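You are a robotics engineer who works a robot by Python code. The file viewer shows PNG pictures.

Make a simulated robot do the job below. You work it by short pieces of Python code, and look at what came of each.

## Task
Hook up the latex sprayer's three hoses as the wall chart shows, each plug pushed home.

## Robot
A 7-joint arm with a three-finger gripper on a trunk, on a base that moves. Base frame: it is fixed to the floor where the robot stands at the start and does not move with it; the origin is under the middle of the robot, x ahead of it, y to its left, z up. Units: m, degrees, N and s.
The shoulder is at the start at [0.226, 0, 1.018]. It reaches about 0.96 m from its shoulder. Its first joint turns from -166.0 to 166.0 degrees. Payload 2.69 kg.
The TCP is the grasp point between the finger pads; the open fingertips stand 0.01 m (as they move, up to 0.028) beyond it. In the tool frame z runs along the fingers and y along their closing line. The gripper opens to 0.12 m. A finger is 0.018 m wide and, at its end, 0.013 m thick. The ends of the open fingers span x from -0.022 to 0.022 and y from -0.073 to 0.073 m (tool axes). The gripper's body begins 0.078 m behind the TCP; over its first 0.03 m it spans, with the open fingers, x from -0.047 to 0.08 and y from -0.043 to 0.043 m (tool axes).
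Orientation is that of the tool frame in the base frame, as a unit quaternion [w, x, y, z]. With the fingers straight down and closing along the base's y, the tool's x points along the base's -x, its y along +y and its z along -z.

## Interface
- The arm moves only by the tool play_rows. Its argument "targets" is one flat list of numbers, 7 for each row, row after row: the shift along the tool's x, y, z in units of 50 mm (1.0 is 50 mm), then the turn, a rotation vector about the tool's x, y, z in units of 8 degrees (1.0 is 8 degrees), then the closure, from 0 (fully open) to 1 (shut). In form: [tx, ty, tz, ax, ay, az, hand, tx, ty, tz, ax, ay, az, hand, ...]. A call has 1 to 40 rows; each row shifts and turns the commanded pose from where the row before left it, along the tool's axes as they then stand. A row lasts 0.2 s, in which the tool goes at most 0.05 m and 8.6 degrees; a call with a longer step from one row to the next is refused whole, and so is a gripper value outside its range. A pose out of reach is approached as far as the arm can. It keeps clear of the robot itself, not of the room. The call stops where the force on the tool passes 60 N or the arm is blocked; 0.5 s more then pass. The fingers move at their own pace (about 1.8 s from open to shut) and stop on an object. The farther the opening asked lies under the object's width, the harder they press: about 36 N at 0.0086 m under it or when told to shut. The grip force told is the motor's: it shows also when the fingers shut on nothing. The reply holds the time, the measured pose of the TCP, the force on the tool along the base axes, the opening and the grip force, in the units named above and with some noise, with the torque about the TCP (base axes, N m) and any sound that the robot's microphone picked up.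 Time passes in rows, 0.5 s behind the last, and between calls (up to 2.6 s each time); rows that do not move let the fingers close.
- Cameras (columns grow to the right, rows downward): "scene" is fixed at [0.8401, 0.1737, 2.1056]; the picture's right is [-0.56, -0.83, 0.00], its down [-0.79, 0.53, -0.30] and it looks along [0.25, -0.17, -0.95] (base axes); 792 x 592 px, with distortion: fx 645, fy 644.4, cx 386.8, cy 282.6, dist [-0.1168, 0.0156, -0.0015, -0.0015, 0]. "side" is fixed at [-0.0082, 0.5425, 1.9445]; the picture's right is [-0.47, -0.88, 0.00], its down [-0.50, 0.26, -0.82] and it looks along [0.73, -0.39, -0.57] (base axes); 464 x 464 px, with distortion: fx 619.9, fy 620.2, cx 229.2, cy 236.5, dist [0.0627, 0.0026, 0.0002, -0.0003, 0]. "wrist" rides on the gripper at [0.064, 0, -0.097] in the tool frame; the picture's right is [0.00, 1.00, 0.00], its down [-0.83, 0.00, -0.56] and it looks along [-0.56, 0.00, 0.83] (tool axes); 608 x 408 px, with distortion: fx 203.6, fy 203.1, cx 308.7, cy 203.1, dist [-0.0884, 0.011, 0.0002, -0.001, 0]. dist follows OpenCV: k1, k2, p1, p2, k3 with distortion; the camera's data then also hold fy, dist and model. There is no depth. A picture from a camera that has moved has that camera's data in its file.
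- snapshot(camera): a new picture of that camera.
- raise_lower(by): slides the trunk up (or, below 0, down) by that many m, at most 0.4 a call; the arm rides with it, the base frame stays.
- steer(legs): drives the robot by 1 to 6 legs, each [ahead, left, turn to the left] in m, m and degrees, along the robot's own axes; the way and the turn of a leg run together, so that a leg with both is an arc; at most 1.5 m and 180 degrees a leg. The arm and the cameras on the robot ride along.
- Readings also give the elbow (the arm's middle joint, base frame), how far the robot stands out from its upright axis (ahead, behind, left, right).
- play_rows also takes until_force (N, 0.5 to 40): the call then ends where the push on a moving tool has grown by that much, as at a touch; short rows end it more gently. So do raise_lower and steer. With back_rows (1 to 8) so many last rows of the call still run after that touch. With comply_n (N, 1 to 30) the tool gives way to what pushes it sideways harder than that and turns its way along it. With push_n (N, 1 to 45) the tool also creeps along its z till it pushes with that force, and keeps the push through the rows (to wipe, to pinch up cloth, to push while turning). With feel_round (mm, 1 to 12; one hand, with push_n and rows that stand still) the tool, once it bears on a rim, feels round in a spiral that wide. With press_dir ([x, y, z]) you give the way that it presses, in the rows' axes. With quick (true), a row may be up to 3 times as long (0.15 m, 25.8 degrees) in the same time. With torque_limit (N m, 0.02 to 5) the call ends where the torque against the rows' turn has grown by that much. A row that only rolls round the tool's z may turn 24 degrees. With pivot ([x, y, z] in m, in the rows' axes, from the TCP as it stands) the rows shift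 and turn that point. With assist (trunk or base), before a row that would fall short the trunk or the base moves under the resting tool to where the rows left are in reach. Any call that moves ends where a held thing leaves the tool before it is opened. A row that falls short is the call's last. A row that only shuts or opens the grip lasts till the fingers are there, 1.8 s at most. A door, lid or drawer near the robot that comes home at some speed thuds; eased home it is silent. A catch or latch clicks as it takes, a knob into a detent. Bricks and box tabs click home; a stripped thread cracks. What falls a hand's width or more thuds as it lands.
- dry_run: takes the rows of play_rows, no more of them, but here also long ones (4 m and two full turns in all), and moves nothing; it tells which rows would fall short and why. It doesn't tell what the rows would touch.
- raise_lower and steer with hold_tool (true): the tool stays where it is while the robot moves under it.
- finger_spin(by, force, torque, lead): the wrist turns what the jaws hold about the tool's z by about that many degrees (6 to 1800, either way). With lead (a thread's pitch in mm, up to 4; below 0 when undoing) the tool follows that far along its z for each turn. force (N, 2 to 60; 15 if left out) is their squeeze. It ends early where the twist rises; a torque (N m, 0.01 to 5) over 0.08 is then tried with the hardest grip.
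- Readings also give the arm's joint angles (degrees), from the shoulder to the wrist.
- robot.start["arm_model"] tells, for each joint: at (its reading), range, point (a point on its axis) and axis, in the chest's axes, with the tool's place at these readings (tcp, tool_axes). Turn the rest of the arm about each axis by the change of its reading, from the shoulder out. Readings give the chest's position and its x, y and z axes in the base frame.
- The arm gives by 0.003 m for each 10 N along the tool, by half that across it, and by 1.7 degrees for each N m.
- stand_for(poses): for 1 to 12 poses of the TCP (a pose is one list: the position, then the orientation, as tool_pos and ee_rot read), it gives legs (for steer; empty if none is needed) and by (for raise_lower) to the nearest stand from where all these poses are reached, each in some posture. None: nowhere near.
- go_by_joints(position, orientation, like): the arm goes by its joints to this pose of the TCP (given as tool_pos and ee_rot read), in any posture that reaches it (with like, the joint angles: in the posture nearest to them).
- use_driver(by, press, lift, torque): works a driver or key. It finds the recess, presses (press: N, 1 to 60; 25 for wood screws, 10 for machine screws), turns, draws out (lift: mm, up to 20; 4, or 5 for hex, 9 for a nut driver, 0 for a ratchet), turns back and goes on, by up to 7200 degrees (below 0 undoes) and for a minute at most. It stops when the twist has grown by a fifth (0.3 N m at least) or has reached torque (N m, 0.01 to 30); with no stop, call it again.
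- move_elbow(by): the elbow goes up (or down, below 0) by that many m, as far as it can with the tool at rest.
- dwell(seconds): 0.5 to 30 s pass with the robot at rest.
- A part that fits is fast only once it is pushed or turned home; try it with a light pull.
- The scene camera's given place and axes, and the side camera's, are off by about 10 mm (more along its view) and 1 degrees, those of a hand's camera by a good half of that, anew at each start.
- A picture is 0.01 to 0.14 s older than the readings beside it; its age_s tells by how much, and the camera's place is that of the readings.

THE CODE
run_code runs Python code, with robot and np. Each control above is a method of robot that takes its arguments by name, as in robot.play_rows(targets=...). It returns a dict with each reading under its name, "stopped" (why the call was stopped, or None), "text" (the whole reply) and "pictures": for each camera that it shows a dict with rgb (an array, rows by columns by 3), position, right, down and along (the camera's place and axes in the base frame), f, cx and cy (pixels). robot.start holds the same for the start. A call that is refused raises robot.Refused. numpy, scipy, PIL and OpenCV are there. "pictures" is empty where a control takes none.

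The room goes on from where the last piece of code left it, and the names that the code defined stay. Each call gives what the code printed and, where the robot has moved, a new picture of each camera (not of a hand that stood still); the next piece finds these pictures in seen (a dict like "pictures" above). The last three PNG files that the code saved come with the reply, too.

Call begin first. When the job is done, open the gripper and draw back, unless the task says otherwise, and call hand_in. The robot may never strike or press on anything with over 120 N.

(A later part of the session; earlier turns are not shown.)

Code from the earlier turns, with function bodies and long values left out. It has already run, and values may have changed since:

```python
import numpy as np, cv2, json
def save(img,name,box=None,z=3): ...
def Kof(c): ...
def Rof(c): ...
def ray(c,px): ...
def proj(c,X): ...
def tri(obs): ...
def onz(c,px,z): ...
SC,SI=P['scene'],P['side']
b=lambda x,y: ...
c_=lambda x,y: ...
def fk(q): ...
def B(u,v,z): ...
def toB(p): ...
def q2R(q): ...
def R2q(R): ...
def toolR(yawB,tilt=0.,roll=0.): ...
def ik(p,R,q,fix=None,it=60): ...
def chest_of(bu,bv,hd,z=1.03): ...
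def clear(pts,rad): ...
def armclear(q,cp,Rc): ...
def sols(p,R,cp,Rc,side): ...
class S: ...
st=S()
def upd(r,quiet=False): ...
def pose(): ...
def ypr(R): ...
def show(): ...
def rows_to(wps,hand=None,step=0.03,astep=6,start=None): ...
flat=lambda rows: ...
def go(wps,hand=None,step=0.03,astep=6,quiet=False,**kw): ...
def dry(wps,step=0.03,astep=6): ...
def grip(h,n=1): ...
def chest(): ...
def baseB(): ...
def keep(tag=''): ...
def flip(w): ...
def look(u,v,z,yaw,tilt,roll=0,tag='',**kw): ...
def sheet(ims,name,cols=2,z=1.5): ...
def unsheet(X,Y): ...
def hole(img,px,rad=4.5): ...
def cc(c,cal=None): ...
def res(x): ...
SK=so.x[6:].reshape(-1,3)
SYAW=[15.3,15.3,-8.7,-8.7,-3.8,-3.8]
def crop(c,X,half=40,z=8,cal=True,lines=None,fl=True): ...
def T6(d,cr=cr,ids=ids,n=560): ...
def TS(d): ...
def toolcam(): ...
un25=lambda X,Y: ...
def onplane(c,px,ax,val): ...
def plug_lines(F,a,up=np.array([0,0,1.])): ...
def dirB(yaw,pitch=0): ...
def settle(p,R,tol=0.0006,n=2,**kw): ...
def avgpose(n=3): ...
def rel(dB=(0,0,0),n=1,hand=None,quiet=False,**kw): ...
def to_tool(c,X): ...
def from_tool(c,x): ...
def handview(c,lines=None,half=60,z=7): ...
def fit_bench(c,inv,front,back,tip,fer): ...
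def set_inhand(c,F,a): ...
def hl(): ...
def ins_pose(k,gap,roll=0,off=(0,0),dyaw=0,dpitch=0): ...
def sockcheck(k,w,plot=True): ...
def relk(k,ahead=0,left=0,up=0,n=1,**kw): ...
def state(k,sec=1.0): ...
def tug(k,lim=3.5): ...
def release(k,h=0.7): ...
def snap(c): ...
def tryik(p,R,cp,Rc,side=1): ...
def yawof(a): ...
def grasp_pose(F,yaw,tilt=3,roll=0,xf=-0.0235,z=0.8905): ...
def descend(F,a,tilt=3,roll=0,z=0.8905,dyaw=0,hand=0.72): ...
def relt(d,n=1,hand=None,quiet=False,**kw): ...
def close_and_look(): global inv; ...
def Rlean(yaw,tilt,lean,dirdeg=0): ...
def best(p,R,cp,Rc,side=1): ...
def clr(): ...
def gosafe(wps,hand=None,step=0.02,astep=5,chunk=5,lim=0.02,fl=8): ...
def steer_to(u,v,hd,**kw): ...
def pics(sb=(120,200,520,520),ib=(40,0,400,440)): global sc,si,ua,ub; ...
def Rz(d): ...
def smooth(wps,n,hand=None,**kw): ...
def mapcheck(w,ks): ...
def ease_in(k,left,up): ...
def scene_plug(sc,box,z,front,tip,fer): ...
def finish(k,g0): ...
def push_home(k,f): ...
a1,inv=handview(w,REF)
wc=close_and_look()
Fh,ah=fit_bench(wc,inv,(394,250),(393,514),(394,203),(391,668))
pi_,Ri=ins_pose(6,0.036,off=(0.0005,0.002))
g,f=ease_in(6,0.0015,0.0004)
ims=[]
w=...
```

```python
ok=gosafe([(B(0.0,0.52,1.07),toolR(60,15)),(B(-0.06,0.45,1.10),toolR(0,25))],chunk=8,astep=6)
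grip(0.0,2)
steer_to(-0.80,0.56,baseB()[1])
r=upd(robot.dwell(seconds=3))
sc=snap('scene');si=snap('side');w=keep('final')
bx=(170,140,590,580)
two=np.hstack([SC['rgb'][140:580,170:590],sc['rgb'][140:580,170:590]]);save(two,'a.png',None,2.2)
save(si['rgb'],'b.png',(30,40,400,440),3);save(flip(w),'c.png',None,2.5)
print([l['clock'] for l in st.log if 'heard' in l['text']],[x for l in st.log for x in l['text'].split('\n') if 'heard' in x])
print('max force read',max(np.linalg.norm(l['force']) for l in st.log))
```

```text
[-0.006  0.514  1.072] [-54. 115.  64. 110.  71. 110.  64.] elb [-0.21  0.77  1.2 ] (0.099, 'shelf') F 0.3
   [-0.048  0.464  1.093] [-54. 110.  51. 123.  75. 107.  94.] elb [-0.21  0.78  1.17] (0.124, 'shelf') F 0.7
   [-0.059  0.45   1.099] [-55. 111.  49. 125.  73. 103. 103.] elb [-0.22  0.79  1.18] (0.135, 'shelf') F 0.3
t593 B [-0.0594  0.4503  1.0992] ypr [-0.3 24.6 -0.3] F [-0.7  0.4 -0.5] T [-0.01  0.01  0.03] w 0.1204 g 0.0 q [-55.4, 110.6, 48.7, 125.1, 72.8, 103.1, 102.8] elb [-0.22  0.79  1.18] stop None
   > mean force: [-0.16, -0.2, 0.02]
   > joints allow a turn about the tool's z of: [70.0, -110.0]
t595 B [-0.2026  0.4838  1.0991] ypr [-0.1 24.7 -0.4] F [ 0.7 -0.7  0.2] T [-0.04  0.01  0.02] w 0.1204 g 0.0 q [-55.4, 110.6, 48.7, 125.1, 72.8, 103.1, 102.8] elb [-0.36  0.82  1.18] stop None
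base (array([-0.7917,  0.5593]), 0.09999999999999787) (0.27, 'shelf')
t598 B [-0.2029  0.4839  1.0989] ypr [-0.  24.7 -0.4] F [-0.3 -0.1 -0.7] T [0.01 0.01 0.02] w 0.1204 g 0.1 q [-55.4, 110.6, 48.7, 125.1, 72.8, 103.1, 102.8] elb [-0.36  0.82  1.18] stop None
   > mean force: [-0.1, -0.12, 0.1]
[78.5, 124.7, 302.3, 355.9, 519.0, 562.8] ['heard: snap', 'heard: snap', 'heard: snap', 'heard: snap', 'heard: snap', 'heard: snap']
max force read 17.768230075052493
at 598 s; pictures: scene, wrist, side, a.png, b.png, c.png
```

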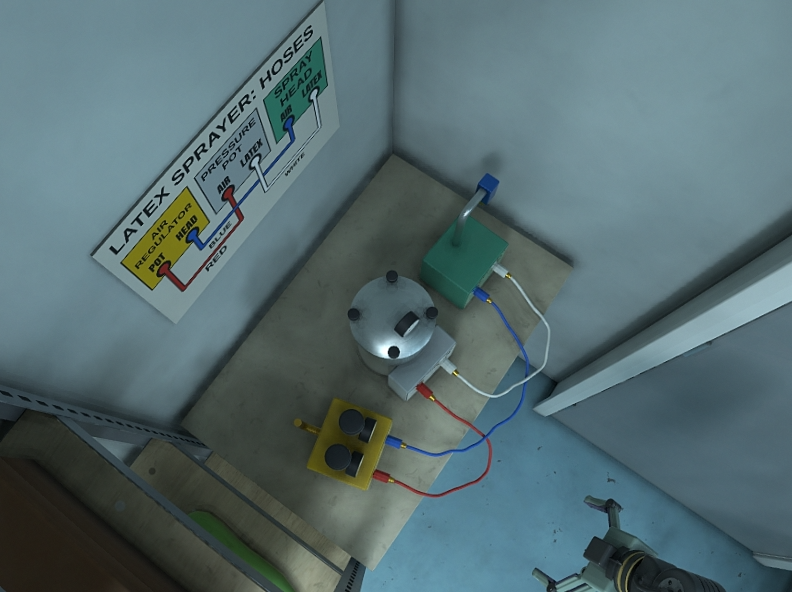

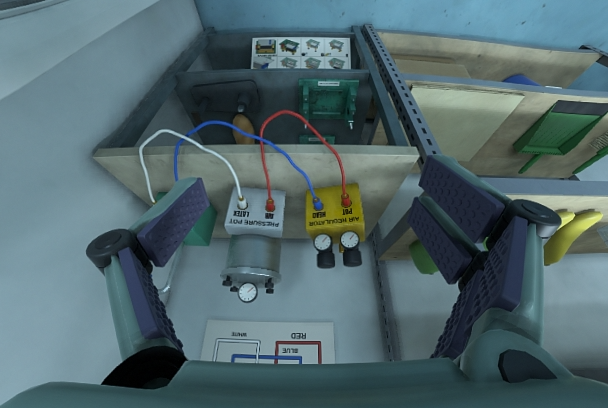

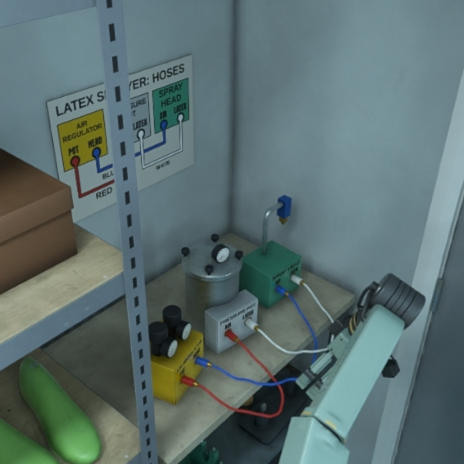

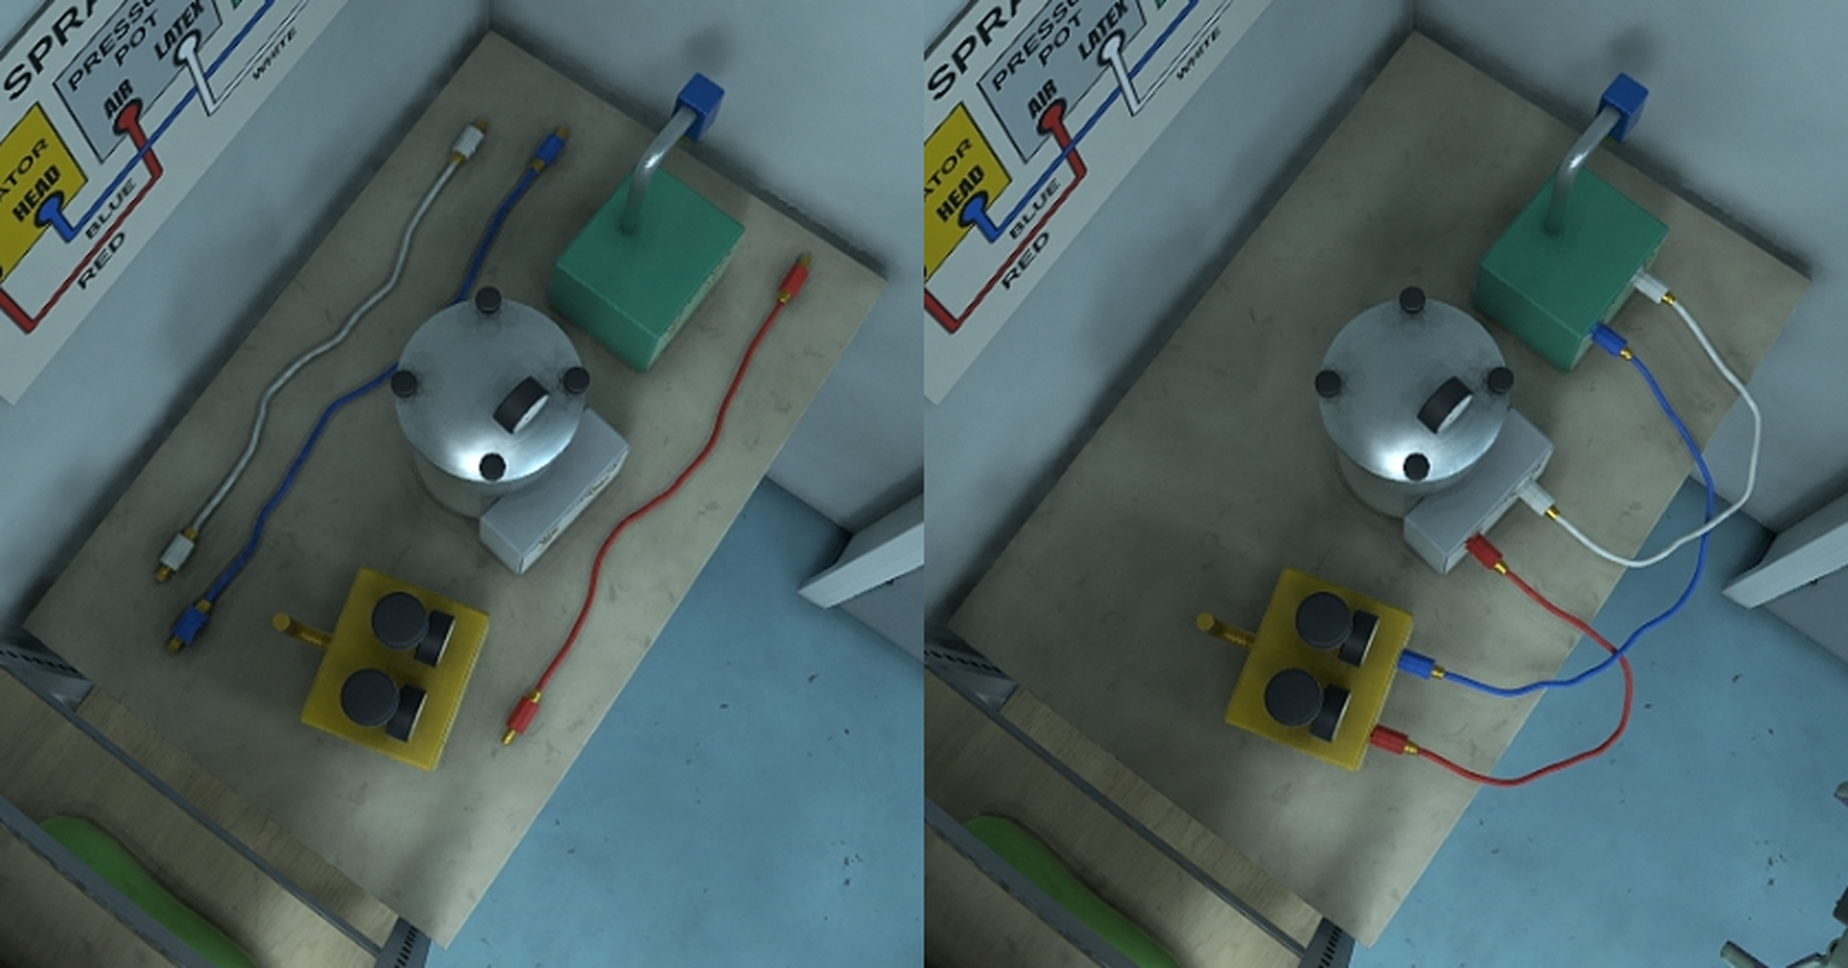

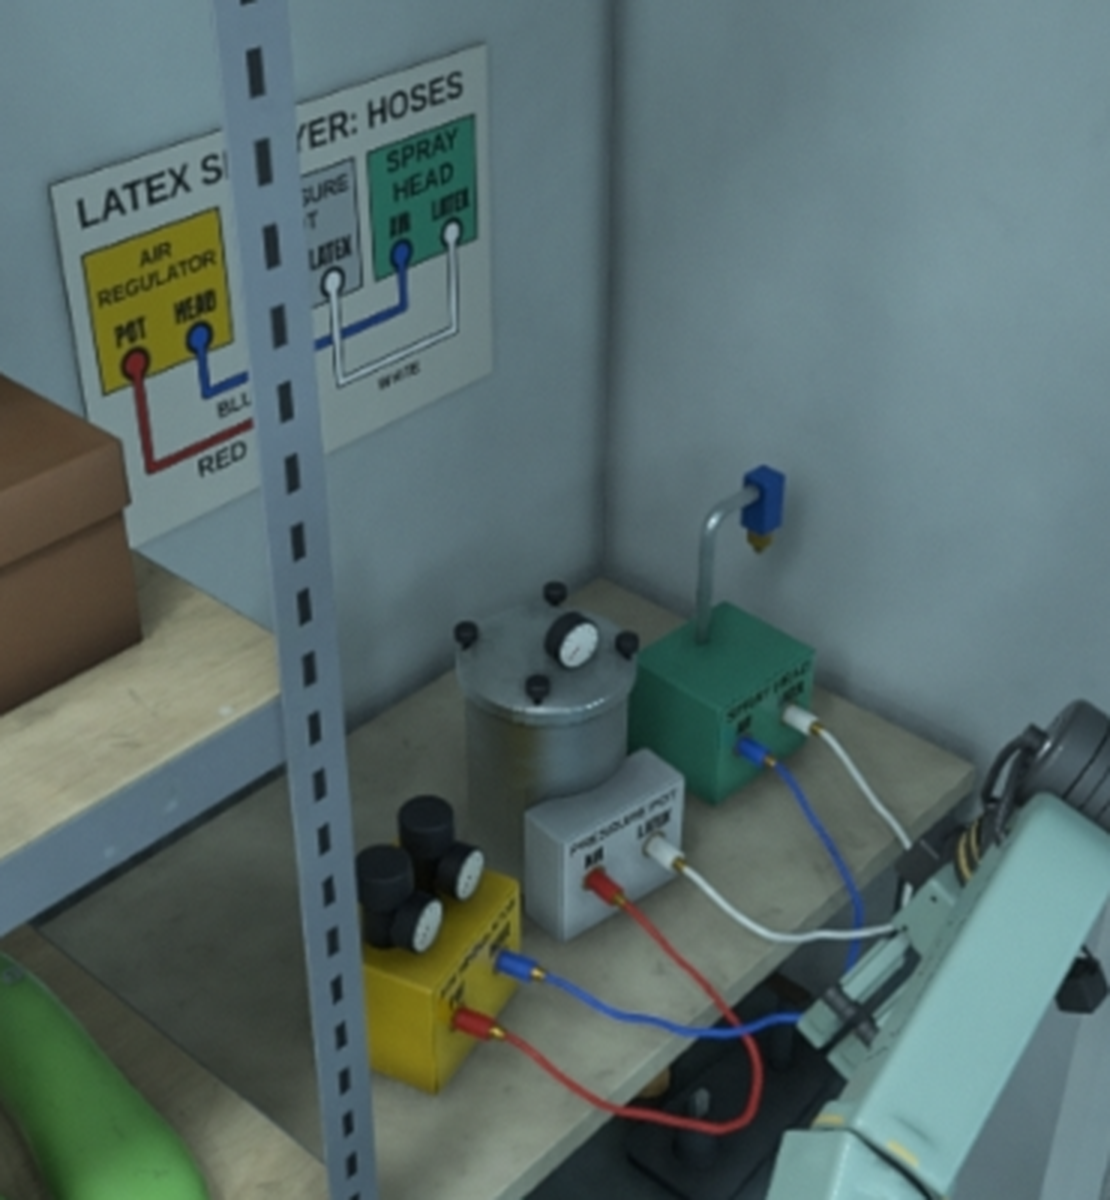

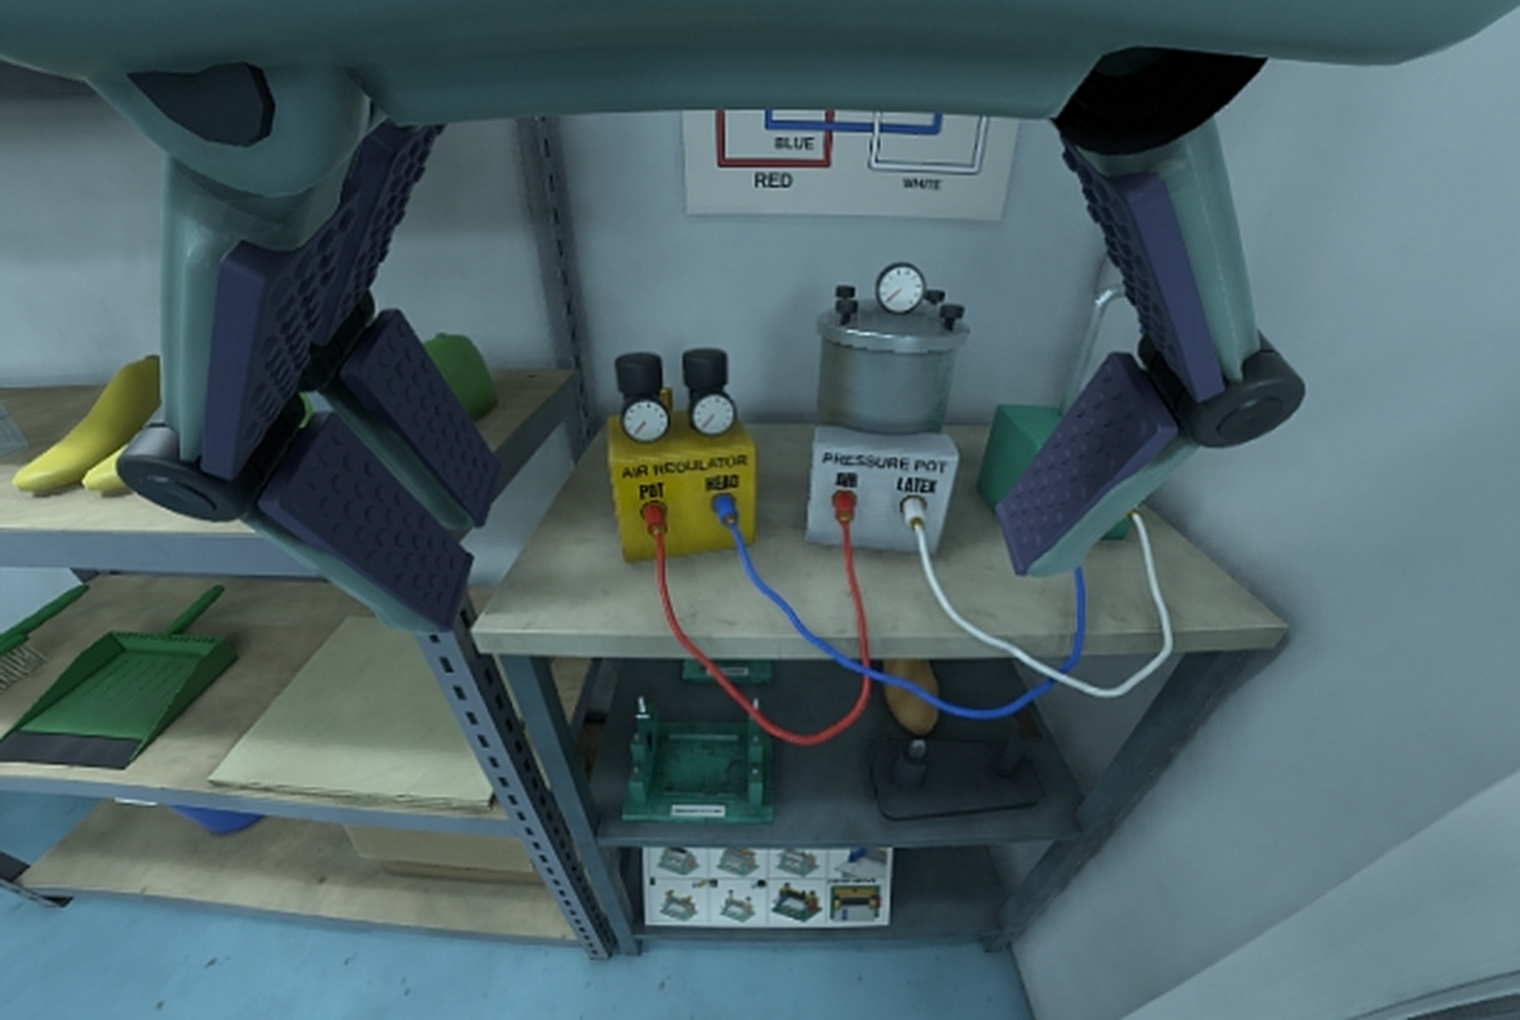

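Request:
hand_in()

```text
Handed in.
```

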